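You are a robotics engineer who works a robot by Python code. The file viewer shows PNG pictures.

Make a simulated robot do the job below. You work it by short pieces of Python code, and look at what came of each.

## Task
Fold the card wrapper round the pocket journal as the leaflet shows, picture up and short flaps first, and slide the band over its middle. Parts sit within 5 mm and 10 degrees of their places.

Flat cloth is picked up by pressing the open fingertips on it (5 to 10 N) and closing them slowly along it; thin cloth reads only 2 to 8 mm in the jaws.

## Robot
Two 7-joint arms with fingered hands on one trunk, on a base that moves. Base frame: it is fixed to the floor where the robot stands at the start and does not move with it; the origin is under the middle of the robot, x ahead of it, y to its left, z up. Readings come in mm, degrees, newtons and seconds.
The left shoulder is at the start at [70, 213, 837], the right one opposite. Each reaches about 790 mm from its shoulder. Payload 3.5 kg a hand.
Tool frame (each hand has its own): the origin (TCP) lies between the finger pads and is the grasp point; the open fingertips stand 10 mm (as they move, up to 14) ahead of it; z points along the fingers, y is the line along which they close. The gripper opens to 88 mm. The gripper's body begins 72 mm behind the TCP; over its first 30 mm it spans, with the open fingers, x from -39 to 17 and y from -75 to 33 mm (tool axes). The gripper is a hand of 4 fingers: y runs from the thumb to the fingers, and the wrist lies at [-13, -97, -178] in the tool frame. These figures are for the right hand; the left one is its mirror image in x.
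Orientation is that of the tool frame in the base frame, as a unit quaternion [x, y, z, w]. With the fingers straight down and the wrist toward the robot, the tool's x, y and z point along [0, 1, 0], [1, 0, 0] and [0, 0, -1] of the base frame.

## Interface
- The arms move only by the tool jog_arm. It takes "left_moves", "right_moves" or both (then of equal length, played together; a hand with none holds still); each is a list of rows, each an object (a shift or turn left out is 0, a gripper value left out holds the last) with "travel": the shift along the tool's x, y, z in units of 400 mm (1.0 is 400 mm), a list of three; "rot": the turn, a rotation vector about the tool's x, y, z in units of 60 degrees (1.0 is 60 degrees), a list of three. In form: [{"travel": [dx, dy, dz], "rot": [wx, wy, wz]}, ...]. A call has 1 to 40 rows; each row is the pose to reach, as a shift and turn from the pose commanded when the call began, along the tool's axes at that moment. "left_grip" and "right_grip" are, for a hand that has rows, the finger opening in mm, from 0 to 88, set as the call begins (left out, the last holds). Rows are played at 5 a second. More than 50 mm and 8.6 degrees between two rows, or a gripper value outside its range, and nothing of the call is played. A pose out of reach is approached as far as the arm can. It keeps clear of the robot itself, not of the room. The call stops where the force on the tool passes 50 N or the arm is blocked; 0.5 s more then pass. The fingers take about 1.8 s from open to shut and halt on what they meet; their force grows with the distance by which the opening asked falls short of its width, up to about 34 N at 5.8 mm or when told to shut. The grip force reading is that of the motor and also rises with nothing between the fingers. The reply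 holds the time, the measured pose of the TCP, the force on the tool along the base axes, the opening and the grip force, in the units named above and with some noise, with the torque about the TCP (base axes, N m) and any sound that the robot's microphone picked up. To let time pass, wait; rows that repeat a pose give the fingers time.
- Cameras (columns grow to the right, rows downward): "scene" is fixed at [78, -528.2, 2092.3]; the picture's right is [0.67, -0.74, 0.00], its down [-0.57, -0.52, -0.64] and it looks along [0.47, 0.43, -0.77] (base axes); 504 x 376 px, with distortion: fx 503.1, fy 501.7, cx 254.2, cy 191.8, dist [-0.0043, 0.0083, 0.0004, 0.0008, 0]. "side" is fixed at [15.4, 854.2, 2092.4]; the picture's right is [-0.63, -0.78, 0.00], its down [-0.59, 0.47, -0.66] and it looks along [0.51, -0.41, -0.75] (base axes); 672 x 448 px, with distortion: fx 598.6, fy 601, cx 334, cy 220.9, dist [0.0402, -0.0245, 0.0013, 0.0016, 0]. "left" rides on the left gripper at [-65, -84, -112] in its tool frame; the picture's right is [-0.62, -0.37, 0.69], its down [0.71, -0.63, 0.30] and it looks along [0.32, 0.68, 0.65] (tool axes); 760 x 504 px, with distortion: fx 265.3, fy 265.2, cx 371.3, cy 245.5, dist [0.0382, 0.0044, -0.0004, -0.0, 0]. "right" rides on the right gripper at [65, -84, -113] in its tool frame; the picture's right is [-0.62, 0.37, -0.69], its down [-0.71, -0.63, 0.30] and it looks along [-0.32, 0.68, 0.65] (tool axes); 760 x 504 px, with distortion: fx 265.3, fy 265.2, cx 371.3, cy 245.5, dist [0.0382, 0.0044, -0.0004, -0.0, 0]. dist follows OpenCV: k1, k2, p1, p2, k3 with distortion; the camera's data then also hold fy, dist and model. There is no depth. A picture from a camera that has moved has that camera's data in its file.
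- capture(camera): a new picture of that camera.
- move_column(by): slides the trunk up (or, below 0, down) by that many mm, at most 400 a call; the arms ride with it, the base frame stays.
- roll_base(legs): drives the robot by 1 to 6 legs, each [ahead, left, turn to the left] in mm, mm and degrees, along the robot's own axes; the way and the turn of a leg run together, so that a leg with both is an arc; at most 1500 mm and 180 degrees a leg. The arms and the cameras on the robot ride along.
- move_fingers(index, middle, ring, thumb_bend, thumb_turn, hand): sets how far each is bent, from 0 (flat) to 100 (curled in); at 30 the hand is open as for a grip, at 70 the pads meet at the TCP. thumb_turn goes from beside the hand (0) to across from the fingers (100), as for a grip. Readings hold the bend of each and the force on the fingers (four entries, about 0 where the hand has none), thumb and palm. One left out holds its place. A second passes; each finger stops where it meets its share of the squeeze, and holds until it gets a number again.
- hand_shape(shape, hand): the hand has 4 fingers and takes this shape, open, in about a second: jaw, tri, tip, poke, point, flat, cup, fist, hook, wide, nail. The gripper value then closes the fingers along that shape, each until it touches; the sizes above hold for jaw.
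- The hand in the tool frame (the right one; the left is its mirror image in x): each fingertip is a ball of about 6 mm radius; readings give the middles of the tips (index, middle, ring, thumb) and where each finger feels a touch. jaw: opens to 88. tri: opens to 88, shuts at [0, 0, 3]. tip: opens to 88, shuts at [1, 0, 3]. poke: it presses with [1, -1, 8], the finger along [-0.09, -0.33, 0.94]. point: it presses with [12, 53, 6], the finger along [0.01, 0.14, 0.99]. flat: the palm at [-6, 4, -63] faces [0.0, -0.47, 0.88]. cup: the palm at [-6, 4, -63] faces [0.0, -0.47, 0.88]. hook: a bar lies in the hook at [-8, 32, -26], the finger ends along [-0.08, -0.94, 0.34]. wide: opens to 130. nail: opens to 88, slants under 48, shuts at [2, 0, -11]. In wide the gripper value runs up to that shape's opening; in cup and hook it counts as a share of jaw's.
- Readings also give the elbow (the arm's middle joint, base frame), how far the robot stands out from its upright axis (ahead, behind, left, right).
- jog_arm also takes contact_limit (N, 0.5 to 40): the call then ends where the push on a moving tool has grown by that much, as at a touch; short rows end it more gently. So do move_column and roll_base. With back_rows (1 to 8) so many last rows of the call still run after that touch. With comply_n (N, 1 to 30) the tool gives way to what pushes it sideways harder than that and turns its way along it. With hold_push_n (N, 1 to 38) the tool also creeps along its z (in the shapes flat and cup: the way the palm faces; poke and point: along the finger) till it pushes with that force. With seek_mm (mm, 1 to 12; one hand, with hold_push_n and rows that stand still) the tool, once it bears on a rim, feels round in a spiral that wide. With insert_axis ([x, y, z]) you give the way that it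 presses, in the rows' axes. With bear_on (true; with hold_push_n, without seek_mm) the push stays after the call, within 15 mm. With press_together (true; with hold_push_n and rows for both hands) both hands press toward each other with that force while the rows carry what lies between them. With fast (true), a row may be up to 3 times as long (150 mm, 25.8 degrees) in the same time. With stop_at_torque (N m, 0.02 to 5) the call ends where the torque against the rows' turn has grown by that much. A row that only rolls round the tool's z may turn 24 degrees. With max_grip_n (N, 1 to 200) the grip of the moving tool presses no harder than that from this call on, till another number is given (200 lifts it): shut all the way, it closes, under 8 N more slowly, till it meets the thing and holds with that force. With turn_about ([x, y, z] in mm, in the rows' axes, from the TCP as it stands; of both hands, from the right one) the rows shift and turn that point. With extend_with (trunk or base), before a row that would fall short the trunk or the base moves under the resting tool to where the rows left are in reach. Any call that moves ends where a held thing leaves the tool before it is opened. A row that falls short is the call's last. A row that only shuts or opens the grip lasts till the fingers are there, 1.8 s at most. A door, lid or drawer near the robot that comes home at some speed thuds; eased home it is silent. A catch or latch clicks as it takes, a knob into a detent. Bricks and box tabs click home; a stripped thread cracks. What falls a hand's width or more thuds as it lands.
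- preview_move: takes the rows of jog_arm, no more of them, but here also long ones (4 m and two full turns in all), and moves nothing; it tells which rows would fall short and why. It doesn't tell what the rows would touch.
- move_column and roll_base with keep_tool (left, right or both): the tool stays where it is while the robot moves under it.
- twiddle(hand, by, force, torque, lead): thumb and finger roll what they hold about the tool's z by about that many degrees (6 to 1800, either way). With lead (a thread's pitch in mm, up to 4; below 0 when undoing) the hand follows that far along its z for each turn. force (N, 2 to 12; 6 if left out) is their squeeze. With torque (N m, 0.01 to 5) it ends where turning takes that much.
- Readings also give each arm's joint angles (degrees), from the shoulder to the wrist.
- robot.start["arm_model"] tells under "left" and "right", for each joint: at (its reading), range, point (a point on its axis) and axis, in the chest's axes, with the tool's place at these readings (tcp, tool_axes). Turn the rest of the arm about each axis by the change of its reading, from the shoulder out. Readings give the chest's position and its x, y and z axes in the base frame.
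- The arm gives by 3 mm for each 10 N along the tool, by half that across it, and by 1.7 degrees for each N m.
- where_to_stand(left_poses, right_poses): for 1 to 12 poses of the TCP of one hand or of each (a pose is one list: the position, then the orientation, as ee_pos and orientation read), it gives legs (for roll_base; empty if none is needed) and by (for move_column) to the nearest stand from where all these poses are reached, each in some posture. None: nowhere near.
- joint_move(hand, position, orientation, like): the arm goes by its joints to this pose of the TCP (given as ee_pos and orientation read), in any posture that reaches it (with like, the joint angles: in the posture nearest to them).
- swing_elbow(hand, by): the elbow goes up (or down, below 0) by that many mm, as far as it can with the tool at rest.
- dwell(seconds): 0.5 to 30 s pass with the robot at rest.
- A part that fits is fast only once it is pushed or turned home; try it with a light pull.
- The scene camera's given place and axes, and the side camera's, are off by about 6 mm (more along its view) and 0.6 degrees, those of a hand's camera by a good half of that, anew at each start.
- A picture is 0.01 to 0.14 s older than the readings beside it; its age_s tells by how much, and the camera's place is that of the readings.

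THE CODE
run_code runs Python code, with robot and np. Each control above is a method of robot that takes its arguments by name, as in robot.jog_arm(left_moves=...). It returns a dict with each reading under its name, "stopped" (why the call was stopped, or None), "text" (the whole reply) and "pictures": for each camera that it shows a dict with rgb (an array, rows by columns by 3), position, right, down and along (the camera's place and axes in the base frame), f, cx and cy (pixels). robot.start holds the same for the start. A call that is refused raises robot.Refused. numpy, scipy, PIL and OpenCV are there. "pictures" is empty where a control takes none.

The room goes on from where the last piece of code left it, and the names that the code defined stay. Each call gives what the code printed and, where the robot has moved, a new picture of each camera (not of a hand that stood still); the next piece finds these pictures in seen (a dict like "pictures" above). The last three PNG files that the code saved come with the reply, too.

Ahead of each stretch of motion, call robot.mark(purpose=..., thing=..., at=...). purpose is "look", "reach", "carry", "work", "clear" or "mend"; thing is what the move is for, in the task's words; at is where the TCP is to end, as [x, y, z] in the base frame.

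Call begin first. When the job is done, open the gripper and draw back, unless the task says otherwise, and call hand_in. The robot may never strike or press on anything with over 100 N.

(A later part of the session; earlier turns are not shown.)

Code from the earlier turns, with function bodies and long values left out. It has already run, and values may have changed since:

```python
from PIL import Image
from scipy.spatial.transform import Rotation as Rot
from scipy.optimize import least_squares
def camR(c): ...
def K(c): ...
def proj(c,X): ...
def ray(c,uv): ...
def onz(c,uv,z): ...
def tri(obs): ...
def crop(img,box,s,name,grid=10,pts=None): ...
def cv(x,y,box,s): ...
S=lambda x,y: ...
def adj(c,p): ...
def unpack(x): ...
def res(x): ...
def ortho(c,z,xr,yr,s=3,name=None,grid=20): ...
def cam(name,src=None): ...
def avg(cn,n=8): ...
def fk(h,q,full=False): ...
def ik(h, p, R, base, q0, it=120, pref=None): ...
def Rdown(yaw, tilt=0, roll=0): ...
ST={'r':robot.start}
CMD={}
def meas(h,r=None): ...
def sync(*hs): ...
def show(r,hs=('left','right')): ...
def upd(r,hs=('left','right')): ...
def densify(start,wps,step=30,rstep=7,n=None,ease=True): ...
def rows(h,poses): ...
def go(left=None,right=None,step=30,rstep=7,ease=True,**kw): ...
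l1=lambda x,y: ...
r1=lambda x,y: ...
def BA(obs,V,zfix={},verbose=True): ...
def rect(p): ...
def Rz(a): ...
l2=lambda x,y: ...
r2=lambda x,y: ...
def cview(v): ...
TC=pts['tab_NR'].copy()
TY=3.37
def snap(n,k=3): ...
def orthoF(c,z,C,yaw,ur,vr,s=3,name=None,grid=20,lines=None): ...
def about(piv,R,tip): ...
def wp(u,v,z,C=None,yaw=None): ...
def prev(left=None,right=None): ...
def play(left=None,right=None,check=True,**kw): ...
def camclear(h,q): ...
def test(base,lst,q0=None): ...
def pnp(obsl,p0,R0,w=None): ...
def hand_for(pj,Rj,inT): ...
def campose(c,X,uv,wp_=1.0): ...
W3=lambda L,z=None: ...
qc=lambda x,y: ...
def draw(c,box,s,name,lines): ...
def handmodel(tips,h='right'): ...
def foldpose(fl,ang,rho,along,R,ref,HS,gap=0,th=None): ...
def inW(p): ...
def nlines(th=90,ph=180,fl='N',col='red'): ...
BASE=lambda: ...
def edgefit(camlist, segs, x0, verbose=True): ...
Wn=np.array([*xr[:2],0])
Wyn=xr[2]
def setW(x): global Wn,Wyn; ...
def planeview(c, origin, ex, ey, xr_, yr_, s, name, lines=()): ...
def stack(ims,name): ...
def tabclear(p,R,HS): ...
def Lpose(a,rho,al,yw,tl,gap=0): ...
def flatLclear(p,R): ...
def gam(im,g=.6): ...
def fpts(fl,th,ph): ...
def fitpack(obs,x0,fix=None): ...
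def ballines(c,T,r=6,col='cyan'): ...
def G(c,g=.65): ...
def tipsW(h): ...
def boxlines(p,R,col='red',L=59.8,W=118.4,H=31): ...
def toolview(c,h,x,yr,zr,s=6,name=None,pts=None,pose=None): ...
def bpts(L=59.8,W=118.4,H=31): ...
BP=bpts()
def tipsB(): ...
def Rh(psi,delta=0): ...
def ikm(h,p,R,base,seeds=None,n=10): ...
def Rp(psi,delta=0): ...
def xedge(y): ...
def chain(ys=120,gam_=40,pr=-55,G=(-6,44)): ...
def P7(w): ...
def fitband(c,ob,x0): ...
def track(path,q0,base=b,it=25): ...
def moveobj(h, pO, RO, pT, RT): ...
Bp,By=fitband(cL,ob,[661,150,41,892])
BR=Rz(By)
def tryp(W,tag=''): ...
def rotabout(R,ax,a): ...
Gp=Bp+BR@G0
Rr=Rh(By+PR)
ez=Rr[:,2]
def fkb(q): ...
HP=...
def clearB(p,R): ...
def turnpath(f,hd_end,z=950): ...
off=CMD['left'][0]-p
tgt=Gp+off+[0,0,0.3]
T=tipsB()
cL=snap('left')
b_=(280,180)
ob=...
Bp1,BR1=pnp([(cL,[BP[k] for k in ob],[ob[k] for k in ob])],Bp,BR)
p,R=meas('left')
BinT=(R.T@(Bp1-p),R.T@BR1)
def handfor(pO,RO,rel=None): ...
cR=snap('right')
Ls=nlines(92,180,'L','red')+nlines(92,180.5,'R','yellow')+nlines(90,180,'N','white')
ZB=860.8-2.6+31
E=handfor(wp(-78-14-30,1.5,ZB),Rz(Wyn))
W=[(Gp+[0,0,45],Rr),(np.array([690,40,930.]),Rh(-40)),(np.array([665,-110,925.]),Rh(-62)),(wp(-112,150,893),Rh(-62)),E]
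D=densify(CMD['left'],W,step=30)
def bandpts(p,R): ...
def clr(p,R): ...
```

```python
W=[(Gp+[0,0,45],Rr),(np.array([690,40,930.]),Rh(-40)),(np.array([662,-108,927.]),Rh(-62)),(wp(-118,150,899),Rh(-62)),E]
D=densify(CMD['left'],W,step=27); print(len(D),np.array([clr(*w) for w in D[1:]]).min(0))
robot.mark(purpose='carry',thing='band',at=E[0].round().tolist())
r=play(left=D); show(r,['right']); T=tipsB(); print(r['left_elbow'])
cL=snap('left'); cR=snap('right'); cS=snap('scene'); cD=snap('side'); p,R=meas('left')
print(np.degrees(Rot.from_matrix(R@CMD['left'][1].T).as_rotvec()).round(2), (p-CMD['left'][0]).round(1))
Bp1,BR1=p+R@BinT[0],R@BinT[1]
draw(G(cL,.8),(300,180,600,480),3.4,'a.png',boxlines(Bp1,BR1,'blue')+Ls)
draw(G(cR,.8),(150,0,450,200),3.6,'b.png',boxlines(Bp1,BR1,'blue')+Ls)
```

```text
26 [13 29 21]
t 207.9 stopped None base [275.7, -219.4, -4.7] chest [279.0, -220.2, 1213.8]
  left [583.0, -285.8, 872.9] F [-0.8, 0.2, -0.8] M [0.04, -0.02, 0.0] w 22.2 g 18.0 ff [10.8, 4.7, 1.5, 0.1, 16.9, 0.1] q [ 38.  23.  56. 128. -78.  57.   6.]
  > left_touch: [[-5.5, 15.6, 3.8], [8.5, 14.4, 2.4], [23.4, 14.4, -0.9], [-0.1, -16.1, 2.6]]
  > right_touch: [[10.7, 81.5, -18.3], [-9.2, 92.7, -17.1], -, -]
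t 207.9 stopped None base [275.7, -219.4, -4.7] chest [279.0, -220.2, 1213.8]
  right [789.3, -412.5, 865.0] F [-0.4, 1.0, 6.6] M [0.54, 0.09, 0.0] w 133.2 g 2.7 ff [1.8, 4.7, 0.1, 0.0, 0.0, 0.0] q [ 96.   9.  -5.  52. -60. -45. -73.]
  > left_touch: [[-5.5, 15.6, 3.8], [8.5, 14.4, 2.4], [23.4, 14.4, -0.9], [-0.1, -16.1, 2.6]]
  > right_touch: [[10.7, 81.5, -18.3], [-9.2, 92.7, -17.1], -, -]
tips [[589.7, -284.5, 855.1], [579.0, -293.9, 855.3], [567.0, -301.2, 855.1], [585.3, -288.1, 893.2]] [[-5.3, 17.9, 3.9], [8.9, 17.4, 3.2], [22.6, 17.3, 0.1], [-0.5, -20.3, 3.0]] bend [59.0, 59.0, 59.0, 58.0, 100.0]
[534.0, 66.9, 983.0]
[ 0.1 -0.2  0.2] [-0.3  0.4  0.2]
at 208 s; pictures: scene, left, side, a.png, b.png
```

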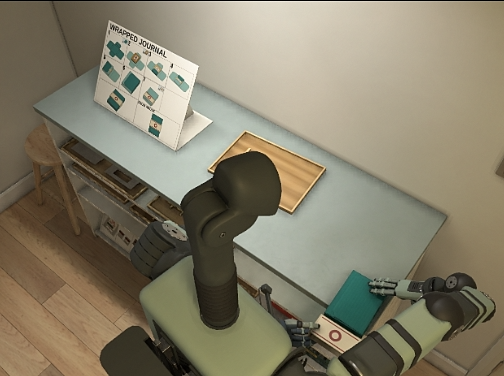

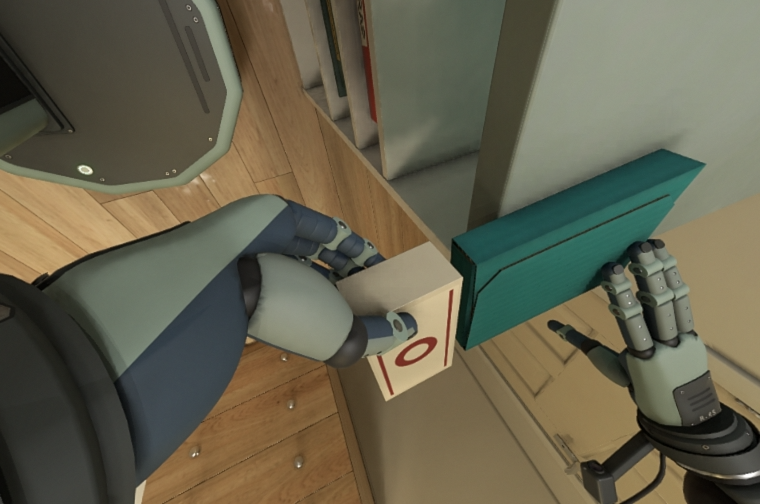

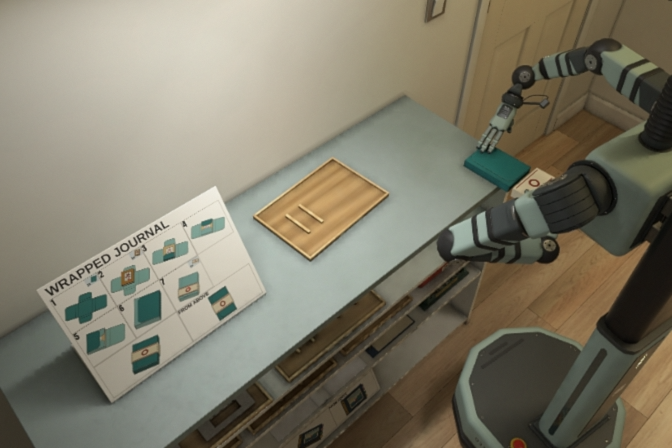

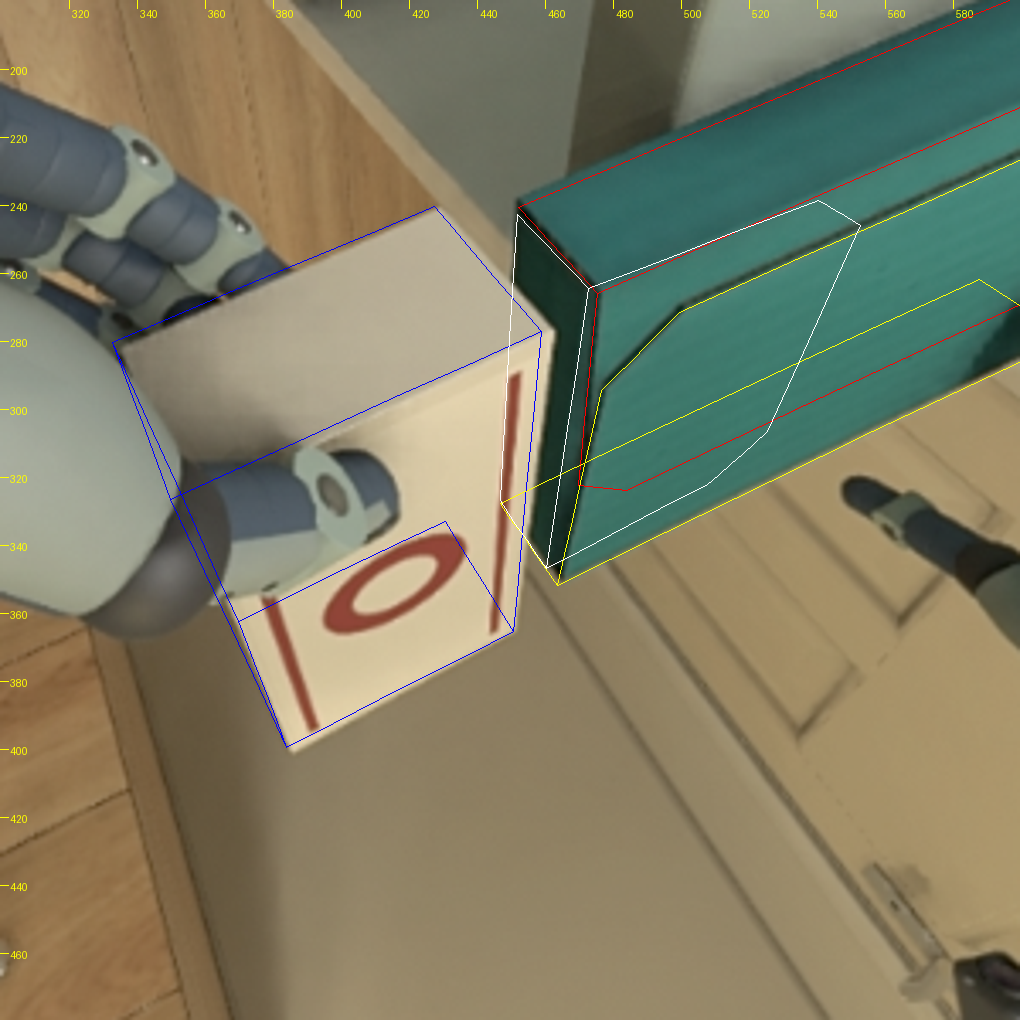

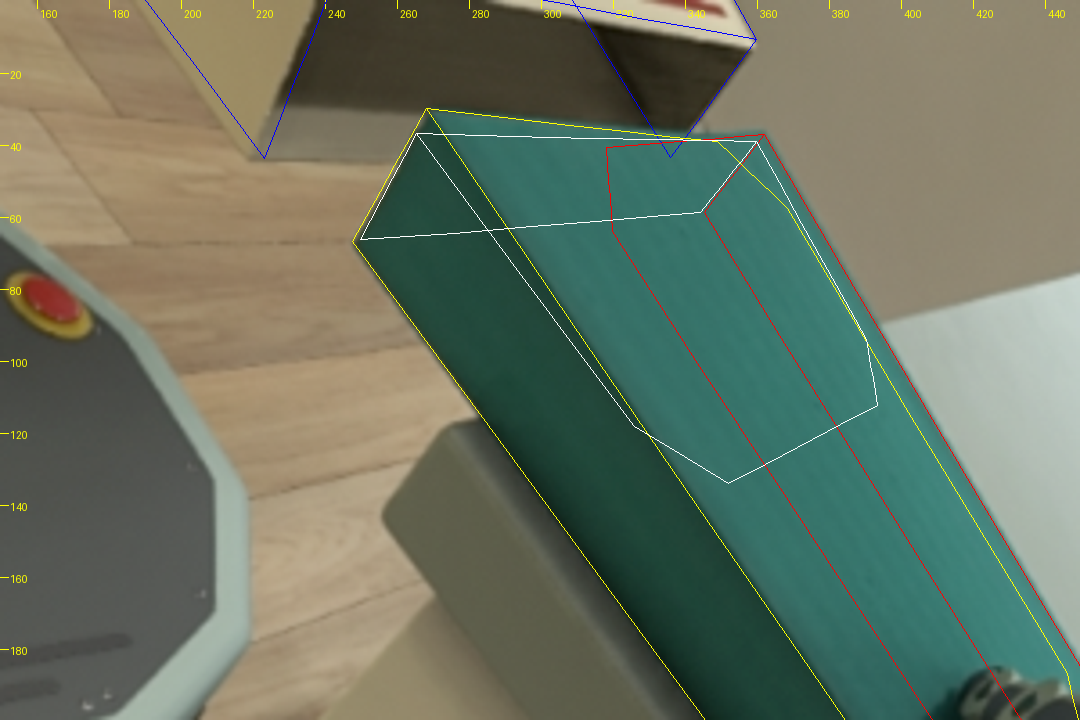

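```python
cL=snap('left',6); cR=snap('right',6)
crop(gam(cL['rgb'],.5),(415,225,495,375),7,'a.png',10)
crop(gam(cL['rgb'],.5),(640,135,720,215),7,'c1.png',10)
crop(gam(cR['rgb'],.5),(205,0,375,80),7,'b.png',10)
crop(gam(cR['rgb'],.5),(380,235,460,285),7,'c2.png',10)
stack([Image.open('c1.png'),Image.open('c2.png')],'c.png')
import os; os.remove('c1.png'); os.remove('c2.png')
Image.open('a.png').save('a.png'); Image.open('b.png').save('b.png'); Image.open('c.png').save('c.png')
```

```text
at 208 s; pictures: a.png, b.png, c.png
```

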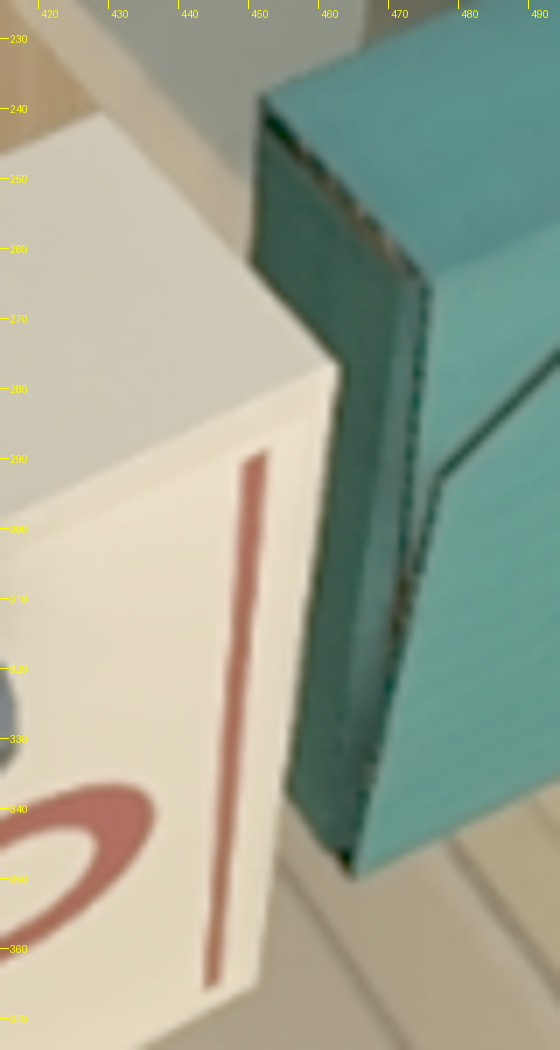

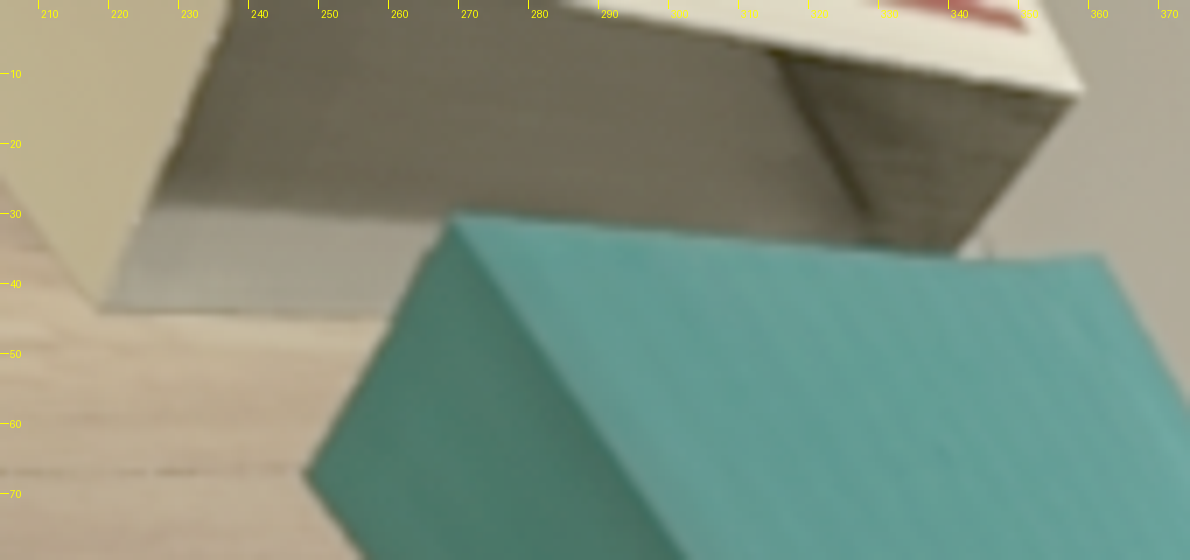

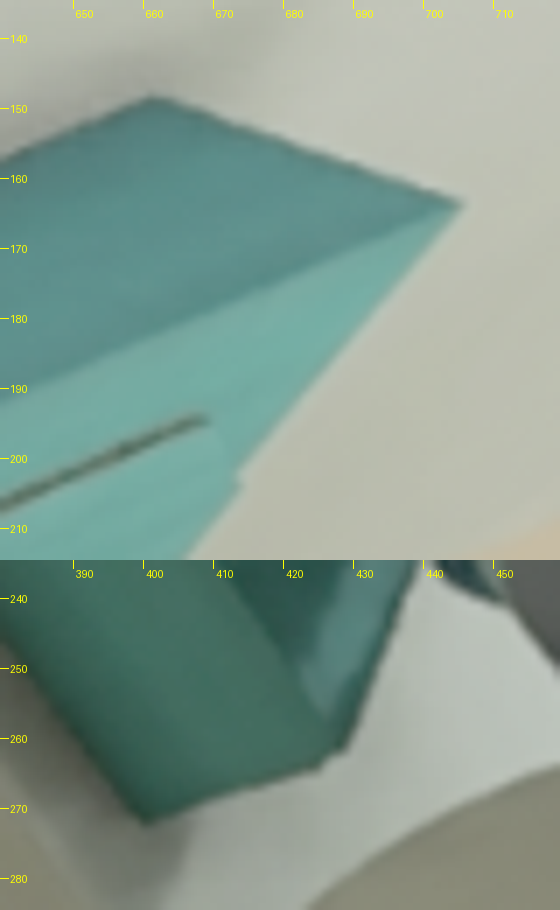

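```python
def PK(k,vl,vr):
    u={'n':-77.2,'f':77.2}[k[0]]
    if k[2]=='b': return np.array([u,55.8 if k[1]=='l' else -55.8,860.8])
    return np.array([u,vl,883.7]) if k[1]=='l' else np.array([u,vr,886.0])
def relfit(cams,pk,bd,ln,pB0,RB0,verbose=True):
    # pk/bd: (cam idx,key,uv); ln: (cam idx,key a,key b,uv) on band edges.  Result in the package frame.
    Rw=Rz(Wyn); o=np.r_[Wn[:2],0]; n=len(cams)
    def un(x): return [adj(c,x[8+6*i:14+6*i]) for i,c in enumerate(cams)],pB0+x[:3],Rot.from_rotvec(np.radians(x[3:6])).as_matrix()@RB0
    def f(x):
        cs_,pB,RB=un(x); out=[]
        for i,k,uv in pk: out+=list(proj(cs_[i],Rw@PK(k,x[6],x[7])+o)[0]-uv)
        for i,k,uv in bd: out+=list(proj(cs_[i],pB+RB@BP[k])[0]-uv)
        for i,a,b__,uv in ln:
            A=pB+RB@BP[a];B=pB+RB@BP[b__]; d=ray(cs_[i],uv)[0]; nn=np.cross(d,B-A); nn/=np.linalg.norm(nn)
            out.append((A-cs_[i]['position'])@nn/np.linalg.norm(A-cs_[i]['position'])*265)
        return np.r_[np.array(out)/.6,(x[6]-55)/1.5,(x[7]+55)/1.5,x[8:]/np.tile([3,3,3,.8,.8,.8],n),x[:3]/6,x[3:6]/3]
    s=least_squares(f,np.r_[np.zeros(6),55,-55,np.zeros(6*n)],loss='soft_l1'); cs_,pB,RB=un(s.x)
    cov=np.linalg.inv(s.jac.T@s.jac)
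    if verbose:
        print('res',(s.fun[:-8-6*n]*.6).round(1).tolist()); print('walls',s.x[6:8].round(1),'cams',s.x[8:].round(1).tolist()); print('sd',np.sqrt(np.diag(cov))[:8].round(2))
        print('band top centre',inW(pB).round(1),'ypr',Rot.from_matrix(Rw.T@RB).as_euler('ZYX',degrees=True).round(2))
        for k in('flt','frt','flb','frb'): print(k,inW(pB+RB@BP[k]).round(1))
    return pB,RB,cs_
bl=(415,225); br=(205,0)
pk=[(0,'nlb',cv(261,93,bl,7)),(0,'nlt',cv(431,280,bl,7)),(0,'nrt',cv(354,880,bl,7)),(0,'flb',cv(155,95,(640,135),7)),(0,'flt',cv(466,203,(640,135),7)),
(1,'nrb',cv(302,475,br,7)),(1,'nrt',cv(452,212,br,7)),(1,'nlt',cv(1103,255,br,7)),(1,'frb',cv(148,267,(380,235),7)),(1,'frt',cv(343,190,(380,235),7))]
bd=[(0,'flb',cv(103,112,bl,7)),(0,'flt',cv(341,366,bl,7)),(0,'frt',cv(259,987,bl,7)),(0,'nrt',cv(293,753,(300,180),3.4)),(0,'nlb',cv(112,341,(300,180),3.4)),
(1,'frb',cv(103,313,br,7)),(1,'flt',cv(1085,92,br,7))]
ln=[(1,'frb','frt',cv(230,0,br,7)),(1,'frb','flb',cv(385,320,br,7)),(1,'frt','flt',cv(600,8,br,7)),(1,'frb','nrb',cv(0,175,br,7)),(1,'flt','flb',cv(960,250,br,7)),(1,'flt','nlt',cv(1042,0,br,7))]
pB,RB,cs_=relfit([cL,cR],pk,bd,ln,Bp1,BR1)
print('left only'); relfit([cL],pk[:5],bd[:5],[],Bp1,BR1);
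```

```text
res [-0.1, -0.4, 0.3, 0.1, -0.2, 1.2, -0.2, -0.1, 0.2, 0.0, -0.3, 0.4, 0.0, -0.1, -0.0, -0.0, -1.2, -0.1, 0.7, 0.1, 0.2, -0.3, -0.9, -0.1, -0.1, -0.1, -0.3, -0.2, 2.6, 1.3, 0.1, 0.1, 0.0, -0.1, 0.1, -0.3, -0.3, 0.2, -0.4, -0.5]
walls [ 54.2 -54.2] cams [1.3, 0.7, 2.1, 0.1, 0.2, -0.3, 0.1, -0.1, -1.4, 0.3, 0.1, -0.2]
sd [0.3 0.5 0.3 0.3 0.5 0.2 0.4 0.5]
band top centre [-120.9   -0.3  889.7] ypr [-0.7  1.   0.2]
flt [-90.3  58.6 889.4]
frt [-91.7 -59.8 889.1]
flb [-90.8  58.7 858.4]
frb [-92.3 -59.7 858.1]
left only
res [0.1, -0.1, 0.1, 0.0, -0.1, 0.1, -0.1, 0.0, 0.1, 0.0, 0.3, -1.4, -0.5, -0.0, 0.3, 0.1, -0.9, -0.1, 0.4, 0.9]
walls [ 54.5 -54.6] cams [1.4, -0.5, 0.5, 0.5, 0.5, -0.3]
sd [0.8 1.3 0.9 0.4 0.6 0.4 0.4 1.4]
band top centre [-122.5    3.8  892. ] ypr [-0.6  0.7  0.2]
flt [-92.   62.6 891.9]
frt [-93.2 -55.8 891.4]
flb [-92.3  62.8 860.9]
frb [-93.6 -55.6 860.4]
at 208 s; pictures: none, as the robot has not moved
```

```python
bd2=[x for x in bd if x[1]!='nlb']
pB,RB,cs_=relfit([cL,cR],pk,bd2,ln,Bp1,BR1)
p,R=meas('left'); BinT=(R.T@(pB-p),R.T@RB)
w=moveobj('left',pB,RB,wp(-77.5-4-30,0,889.0),Rz(Wyn))
robot.mark(purpose='work',thing='band: slide it over the package',at=handfor(wp(-52,0,893),Rz(Wyn))[0].round().tolist())
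r=go(left=[w],step=4,rstep=1,contact_limit=2.5); show(r,['right'])
cL=snap('left',6); cR=snap('right',6); p,R=meas('left'); Bp1,BR1=p+R@BinT[0],R@BinT[1]; print(inW(Bp1).round(1),Rot.from_matrix(Rz(-Wyn)@BR1).as_euler('ZYX',degrees=True).round(2))
crop(gam(cL['rgb'],.5),(415,225,495,375),7,'a.png',10)
crop(gam(cR['rgb'],.5),(205,0,375,80),7,'b.png',10)
crop(gam(cL['rgb'],.5),(630,135,710,215),7,'c.png',10)
```

```text
res [-0.0, -0.4, 0.3, 0.0, -0.2, 1.0, -0.2, -0.0, 0.1, 0.0, -0.2, 0.5, 0.0, -0.1, 0.0, -0.1, -1.1, -0.2, 0.8, 0.0, 0.4, 0.0, -0.4, 0.1, -0.0, -0.4, 0.2, -0.0, -0.1, -0.0, 0.2, -0.0, 0.1, -0.3, -0.1, 0.2, -0.4, -0.4]
walls [ 54.3 -54.3] cams [1.2, 0.5, 1.9, 0.2, 0.3, -0.3, -0.1, -0.1, -1.5, 0.3, 0.1, -0.2]
sd [0.3 0.5 0.3 0.3 0.5 0.2 0.4 0.5]
band top centre [-120.7   -0.4  890. ] ypr [-0.7  1.4  0.3]
flt [-90.1  58.4 889.6]
frt [-91.6 -60.  889. ]
flb [-90.8  58.6 858.6]
frb [-92.4 -59.8 858. ]
t 209.1 stopped None base [275.7, -219.3, -4.7] chest [278.2, -220.6, 1210.6]
  left [593.4, -286.0, 871.8] F [-0.1, 0.3, 0.8] M [0.02, 0.01, 0.02] w 22.2 g 18.3 ff [10.8, 4.6, 1.8, 0.0, 16.9, 0.0] q [ 33.  26.  63. 127. -70.  55.   5.]
  > left_touch: [[-4.7, 14.5, 4.0], [8.4, 14.1, 2.9], [23.4, 14.5, 0.0], [0.2, -16.2, 2.8]]
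  > right_touch: [[10.4, 82.2, -18.3], [-8.8, 92.8, -17.0], -, -]
t 209.1 stopped None base [275.7, -219.3, -4.7] chest [278.2, -220.6, 1210.6]
  right [789.1, -413.6, 865.9] F [0.6, 0.4, 5.9] M [0.58, 0.09, -0.02] w 133.2 g 3.3 ff [1.8, 4.6, 0.1, 0.0, 0.0, 0.1] q [ 96.   9.  -5.  52. -60. -45. -73.]
  > left_touch: [[-4.7, 14.5, 4.0], [8.4, 14.1, 2.9], [23.4, 14.5, 0.0], [0.2, -16.2, 2.8]]
  > right_touch: [[10.4, 82.2, -18.3], [-8.8, 92.8, -17.0], -, -]
[-110.3   -1.5  889.3] [-0.3  0.4  0.1]
at 209 s; pictures: scene, left, side, a.png, b.png, c.png
```

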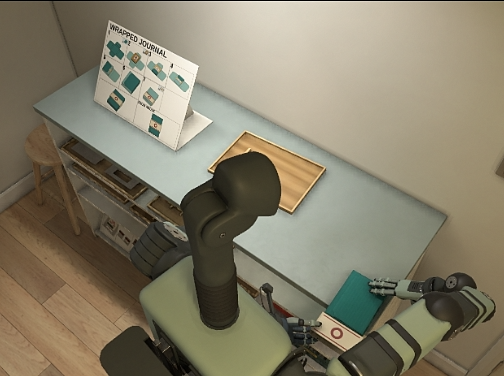

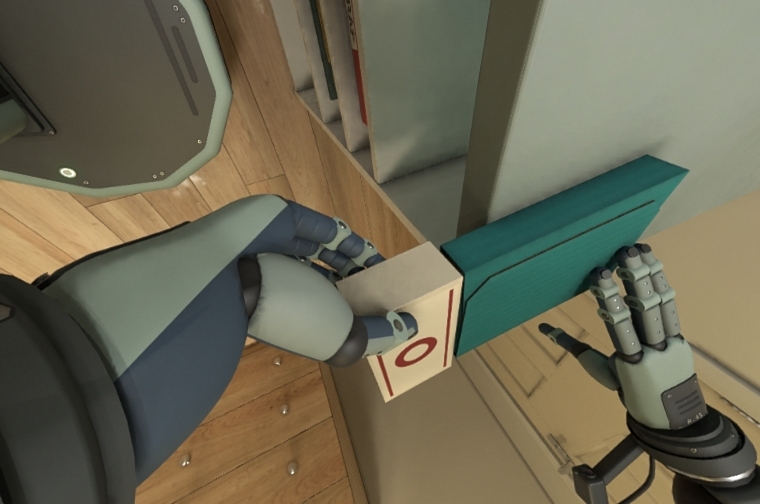

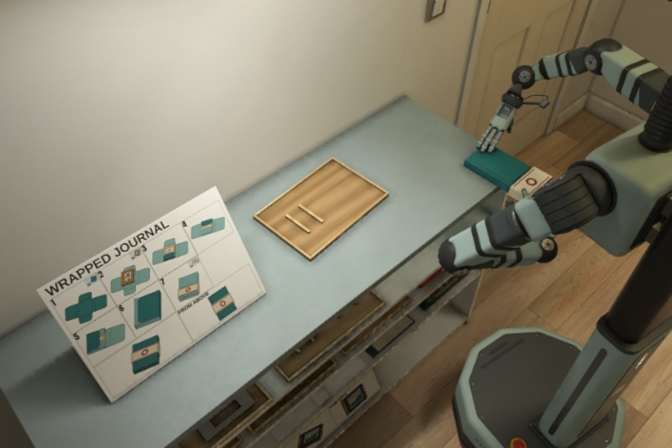

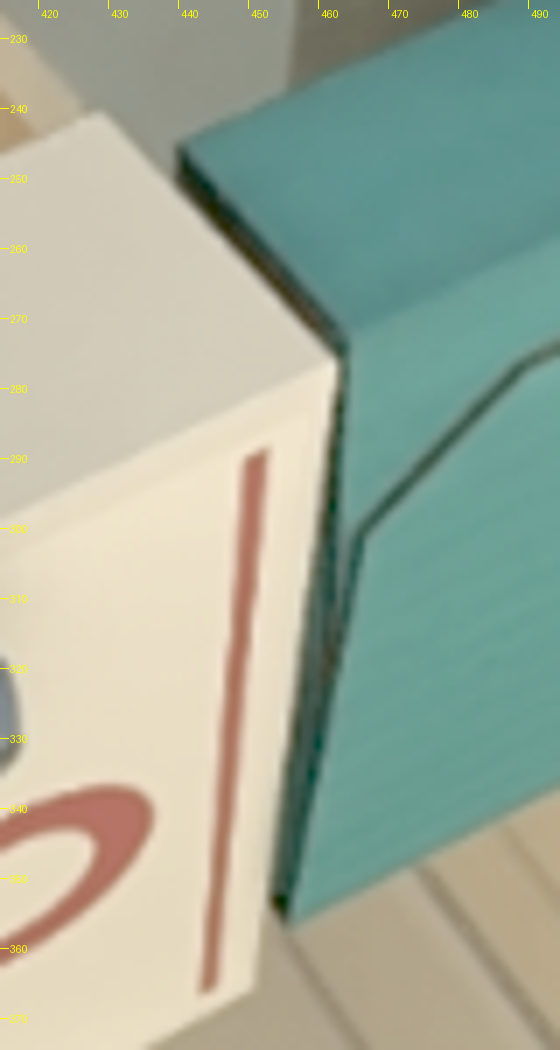

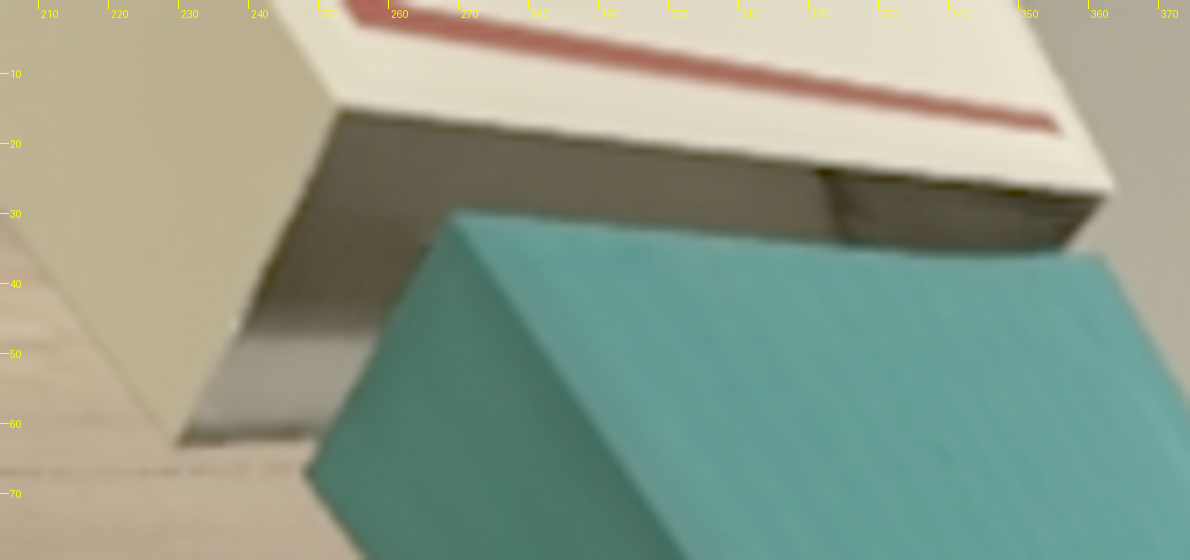

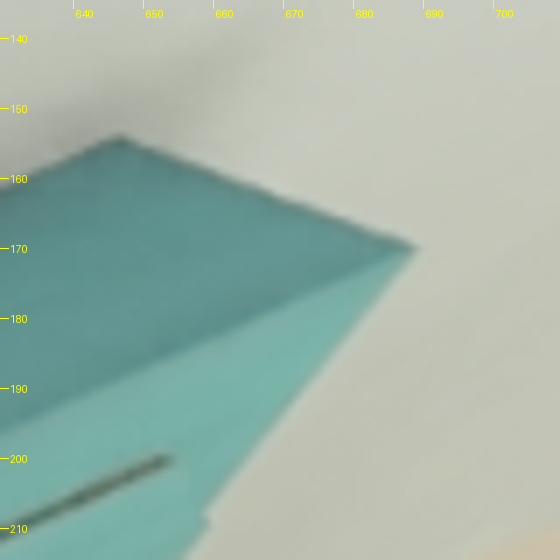

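```python
pk=[(0,'nlb',cv(178,146,bl,7)),(0,'nlt',cv(348,337,bl,7)),(0,'nrt',cv(287,928,bl,7)),(0,'flb',cv(120,135,(630,135),7)),(0,'flt',cv(420,248,(630,135),7)),
(1,'nrb',cv(302,474,br,7)),(1,'nrt',cv(454,211,br,7)),(1,'nlt',cv(1102,254,br,7)),(1,'frb',cv(148,267,(380,235),7)),(1,'frt',cv(343,190,(380,235),7))]
bd=[(0,'flb',cv(103,111,bl,7)),(0,'flt',cv(340,366,bl,7)),(0,'frt',cv(255,990,bl,7)),(0,'nrt',cv(291,756,(300,180),3.4)),
(1,'frb',cv(175,446,br,7)),(1,'flt',cv(1116,190,br,7)),(1,'frt',cv(336,104,br,7))]
ln=[(1,'frb','flb',cv(312,438,br,7)),(1,'frb','nrb',cv(0,222,br,7)),(1,'flt','flb',cv(1066,250,br,7)),(1,'flt','nlt',cv(1014,0,br,7)),(1,'frt','nrt',cv(273,0,br,7))]
pB,RB,cs_=relfit([cL,cR],pk,bd,ln,Bp1,BR1)
# band wall thickness and table edge from these pictures
E=onz(cs_[0],[cv(298,20,bl,7),(497,140),(540,2)],860.8); print([inW(e).round(1).tolist() for e in E])
E=onz(cs_[1],[(281,116),(273.5,118.5),(395,92)],860.8); print([inW(e).round(1).tolist() for e in E])
Ls=nlines(92,180,'L','red')+nlines(92,180.5,'R','yellow')
draw(G(cs_[0],.8),(400,100,600,400),3.4,'a.png',boxlines(pB,RB,'blue')+Ls+[([wp(u,v,860.8) for v in(40,120)],'cyan') for u in(-50,-45,-40)])
```

```text
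res [0.0, -0.9, 0.1, 0.1, 0.1, 0.5, -0.1, 0.0, 0.1, -0.0, -0.2, 0.4, -0.0, -0.1, 0.0, -0.1, -1.2, -0.1, 0.8, 0.1, 0.2, 0.4, -0.2, -0.0, -0.4, -0.3, 0.2, 0.0, -0.1, 0.1, 0.0, 0.0, 0.2, -0.2, 0.2, 0.7, -0.2, -0.2, -0.3]
walls [ 54.2 -54.2] cams [0.9, -0.7, 1.0, 0.3, 0.3, -0.2, 0.4, 0.2, -3.1, 0.4, -0.1, -0.2]
sd [0.3 0.5 0.3 0.3 0.4 0.2 0.4 0.5]
band top centre [-111.8   -1.3  887.9] ypr [-0.8  0.8 -0.1]
flt [-81.1  57.5 887.4]
frt [-82.7 -60.9 887.5]
flb [-81.6  57.4 856.4]
frb [-83.1 -60.9 856.5]
[[-66.1, 63.8, 860.8], [-48.5, 109.1, 860.8], [-41.7, 153.6, 860.8]]
[[-48.3, -57.5, 860.8], [-48.1, -64.0, 860.8], [-37.3, 115.0, 860.8]]
at 209 s; pictures: a.png
```

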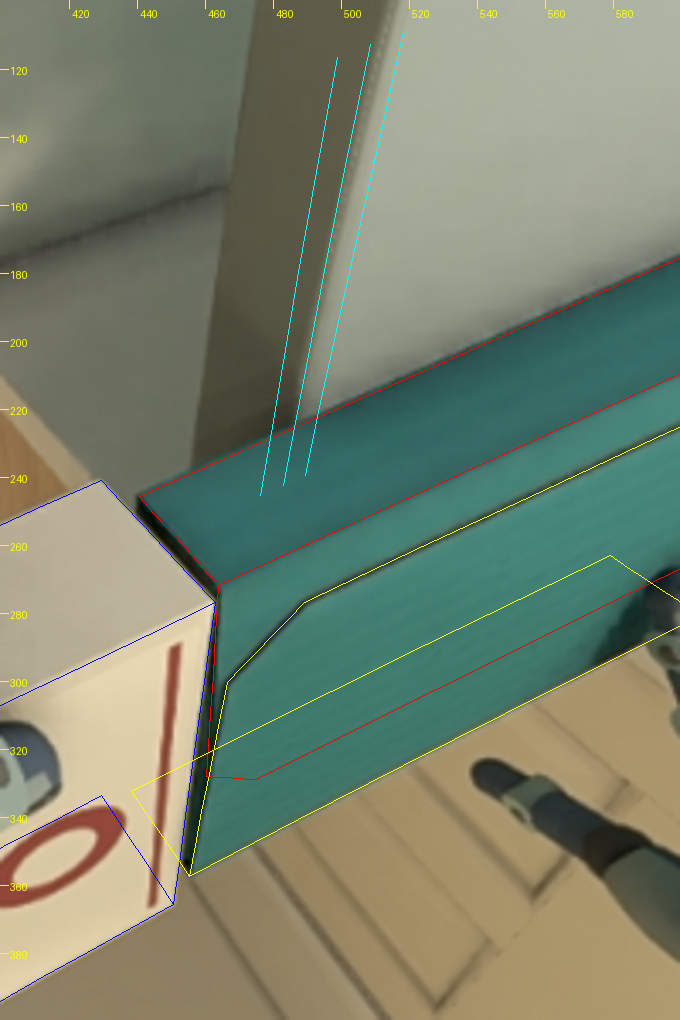

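```python
p,R=meas('left'); BinT=(R.T@(pB-p),R.T@RB)
w=moveobj('left',pB,RB,wp(-77.5-2.5-30,0,889.1),Rz(Wyn))
r=play(left=[w]*2,contact_limit=2.5); show(r,['right'])
cLo,cRo=cL,cR
cL=snap('left',6); cR=snap('right',6); p,R=meas('left'); Bp1,BR1=p+R@BinT[0],R@BinT[1]; print(inW(Bp1).round(1),Rot.from_matrix(Rz(-Wyn)@BR1).as_euler('ZYX',degrees=True).round(2))
crop(gam(cL['rgb'],.5),(415,225,495,375),7,'a.png',10)
crop(gam(cR['rgb'],.5),(205,0,375,80),7,'b.png',10)
crop(gam(cL['rgb'],.5),(630,135,710,215),7,'c.png',10)
```

```text
t 210.0 stopped None base [275.7, -219.3, -4.7] chest [278.0, -220.6, 1210.9]
  left [592.9, -282.7, 872.9] F [0.2, -0.3, 0.7] M [0.01, 0.02, -0.01] w 22.9 g 17.8 ff [10.9, 4.9, 2.1, 0.0, 17.6, 0.1] q [ 31.  26.  65. 127. -73.  54.   2.]
  > left_touch: [[-4.4, 14.3, 3.3], [8.5, 13.9, 3.2], [23.2, 13.8, -0.2], [-0.1, -16.7, 2.5]]
  > right_touch: [[9.8, 81.8, -17.9], [-9.0, 93.2, -17.0], -, -]
t 210.0 stopped None base [275.7, -219.3, -4.7] chest [278.0, -220.6, 1210.9]
  right [789.3, -413.4, 866.1] F [0.5, 0.0, 7.5] M [0.63, 0.14, 0.04] w 132.1 g 4.0 ff [3.0, 4.5, 0.0, 0.0, 0.1, 0.0] q [ 96.   9.  -5.  52. -60. -45. -73.]
  > left_touch: [[-4.4, 14.3, 3.3], [8.5, 13.9, 3.2], [23.2, 13.8, -0.2], [-0.1, -16.7, 2.5]]
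  > right_touch: [[9.8, 81.8, -17.9], [-9.0, 93.2, -17.0], -, -]
[-111.3    2.2  889.3] [ 0.3 -0.2 -0.2]
at 210 s; pictures: scene, left, side, a.png, b.png, c.png
```

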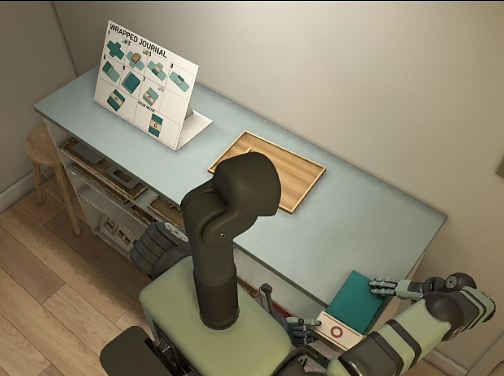

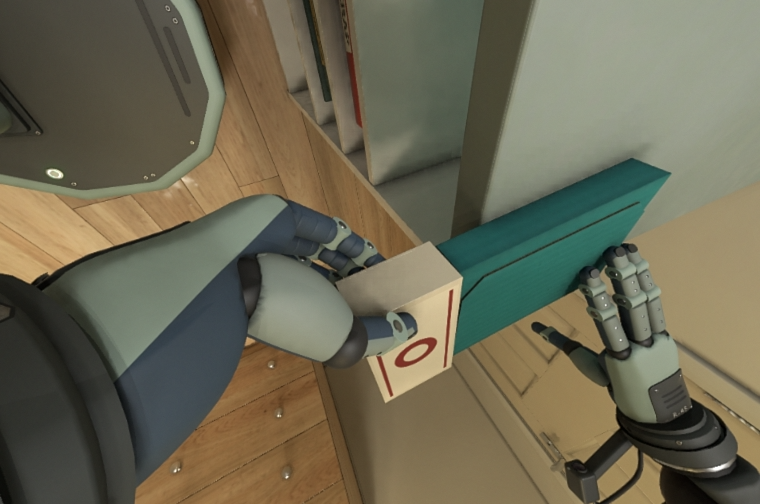

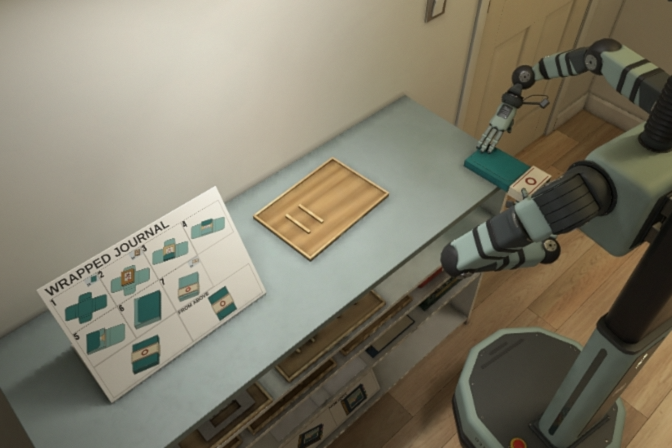

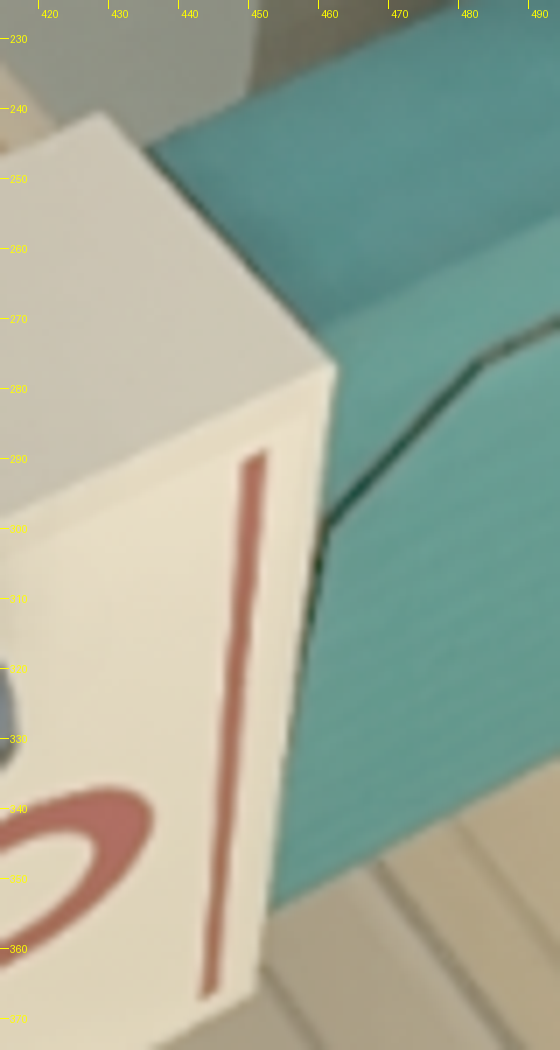

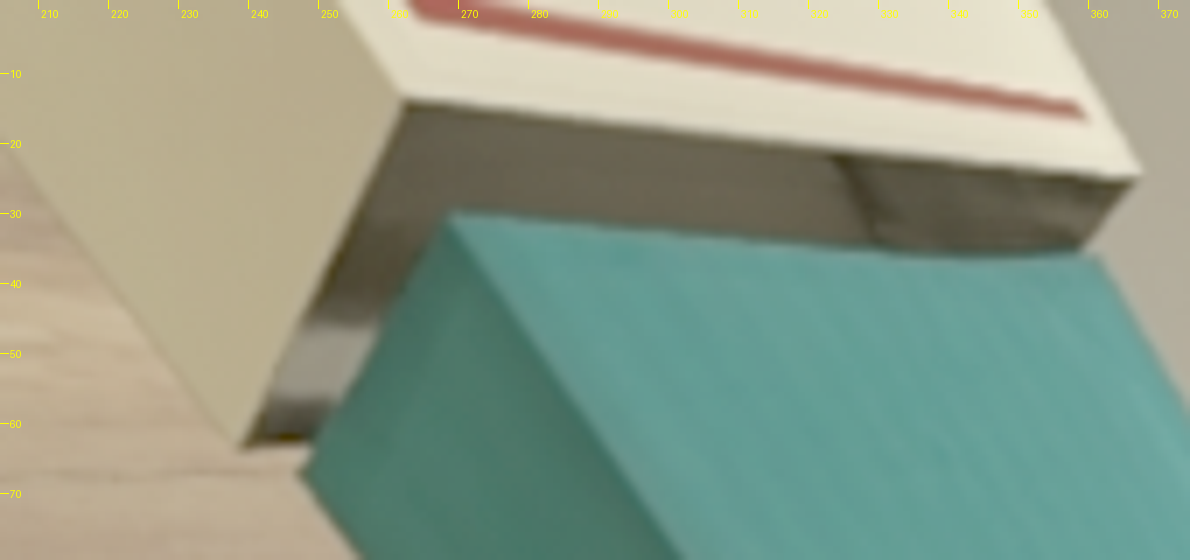

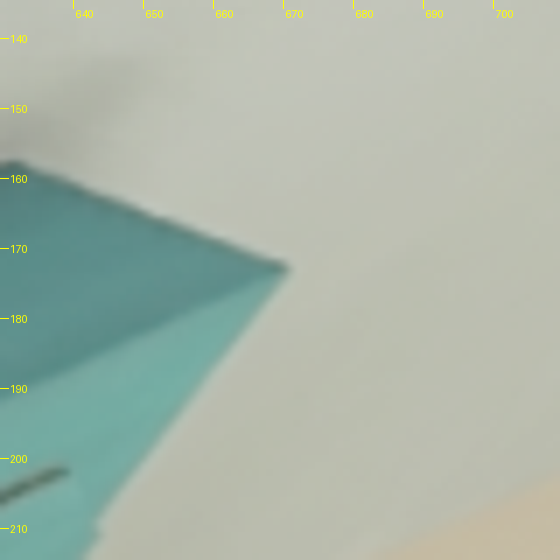

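```python
pk=[(0,'nlb',cv(146,148,bl,7)),(0,'nlt',cv(316,333,bl,7)),(0,'flb',cv(14,160,(630,135),7)),(0,'flt',cv(292,268,(630,135),7)),
(1,'nrb',cv(299,474,br,7)),(1,'nrt',cv(449,212,br,7)),(1,'nlt',cv(1098,255,br,7)),(1,'frb',cv(146,267,(380,235),7)),(1,'frt',cv(341,190,(380,235),7))]
bd=[(0,'flb',cv(102,110,bl,7)),(0,'flt',cv(338,366,bl,7)),(0,'frt',cv(254,993,bl,7)),(0,'nrt',cv(290,759,(300,180),3.4)),
(1,'frb',cv(238,450,br,7)),(1,'flt',cv(1143,175,br,7)),(1,'frt',cv(401,97,br,7))]
ln=[(1,'frb','flb',cv(308,445,br,7)),(1,'frb','nrb',cv(0,140,br,7)),(1,'flt','flb',cv(1082,248,br,7)),(1,'flt','nlt',cv(1040,0,br,7)),(1,'frt','nrt',cv(340,0,br,7))]
pB,RB,cs_=relfit([cL,cR],pk,bd,ln,Bp1,BR1)
print(CMD['left'][0]-meas('left')[0], ST['r']['left_joint angles'])
```

```text
res [0.1, -0.5, 0.0, 0.3, -0.3, 0.1, 0.2, -0.1, -0.1, 0.4, -0.1, -0.3, 0.2, 0.1, -1.0, -0.2, 0.8, 0.1, 0.1, 0.3, -0.1, -0.2, -0.2, 0.0, 0.0, -0.0, -0.1, 0.0, -0.2, -0.1, 0.2, -0.1, 0.0, 0.2, -0.3, 0.1, -0.3]
walls [ 54.4 -54.5] cams [1.7, 0.8, 1.7, -0.0, 0.3, -0.3, -0.2, 0.5, -3.1, 0.3, -0.2, -0.3]
sd [0.4 0.6 0.4 0.3 0.4 0.2 0.4 0.5]
band top centre [-110.7    1.1  890. ] ypr [ 0.  -0.6 -0.1]
flt [-80.9  60.3 890.2]
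frt [-80.8 -58.1 890.4]
flb [-80.6  60.2 859.2]
frb [-80.5 -58.2 859.4]
[ 0.5 -1.1 -0.5] [31.1, 25.6, 64.7, 126.7, -72.6, 53.5, 1.8]
at 210 s; pictures: none, as the robot has not moved
```

```python
p,R=meas('left'); BinT=(R.T@(pB-p),R.T@RB)
Uu=Rz(Wyn)@[1,0,0]; Vv=Rz(Wyn)@[0,1,0]
p0,R0=CMD['left']; d=-0.5*Vv+[0,0,-0.7]
ps=[(p0+d+Uu*s,R0) for s in (1,3,5.5,8.5,12,16,20,24,26)]
r=play(left=ps,contact_limit=2.5); show(r,['right'])
cL=snap('left',4); cR=snap('right',4); p,R=meas('left'); Bp1,BR1=p+R@BinT[0],R@BinT[1]; print(inW(Bp1).round(1),Rot.from_matrix(Rz(-Wyn)@BR1).as_euler('ZYX',degrees=True).round(2))
draw(G(cL,.7),(300,120,700,440),2.8,'a.png',boxlines(Bp1,BR1,'blue')+Ls)
draw(G(cR,.7),(170,0,480,300),3.4,'b.png',boxlines(Bp1,BR1,'blue')+Ls)
```

```text
t 212.1 stopped None base [275.7, -219.3, -4.7] chest [278.2, -220.6, 1210.9]
  left [619.6, -281.0, 871.2] F [0.5, 0.6, -0.2] M [0.01, 0.03, -0.03] w 22.8 g 17.7 ff [10.3, 5.0, 2.1, 0.0, 16.8, 0.1] q [ 37.  29.  66. 126. -61.  56.  16.]
  > left_touch: [[-5.3, 15.0, 3.3], [9.1, 15.0, 3.0], [22.8, 14.1, -0.4], [1.1, -17.0, 2.5]]
  > right_touch: [[9.7, 81.5, -18.1], [-8.5, 93.1, -16.9], -, -]
t 212.1 stopped None base [275.7, -219.3, -4.7] chest [278.2, -220.6, 1210.9]
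  right [789.3, -413.6, 866.0] F [-0.8, 0.1, 7.5] M [0.65, 0.1, 0.02] w 132.3 g 3.7 ff [2.8, 4.7, 0.0, 0.0, 0.1, 0.1] q [ 96.   9.  -5.  52. -60. -45. -73.]
  > left_touch: [[-5.3, 15.0, 3.3], [9.1, 15.0, 3.0], [22.8, 14.1, -0.4], [1.1, -17.0, 2.5]]
  > right_touch: [[9.7, 81.5, -18.1], [-8.5, 93.1, -16.9], -, -]
[-84.3  -0.  888.2] [-0.2 -0.6 -0. ]
at 212 s; pictures: scene, left, side, a.png, b.png
```

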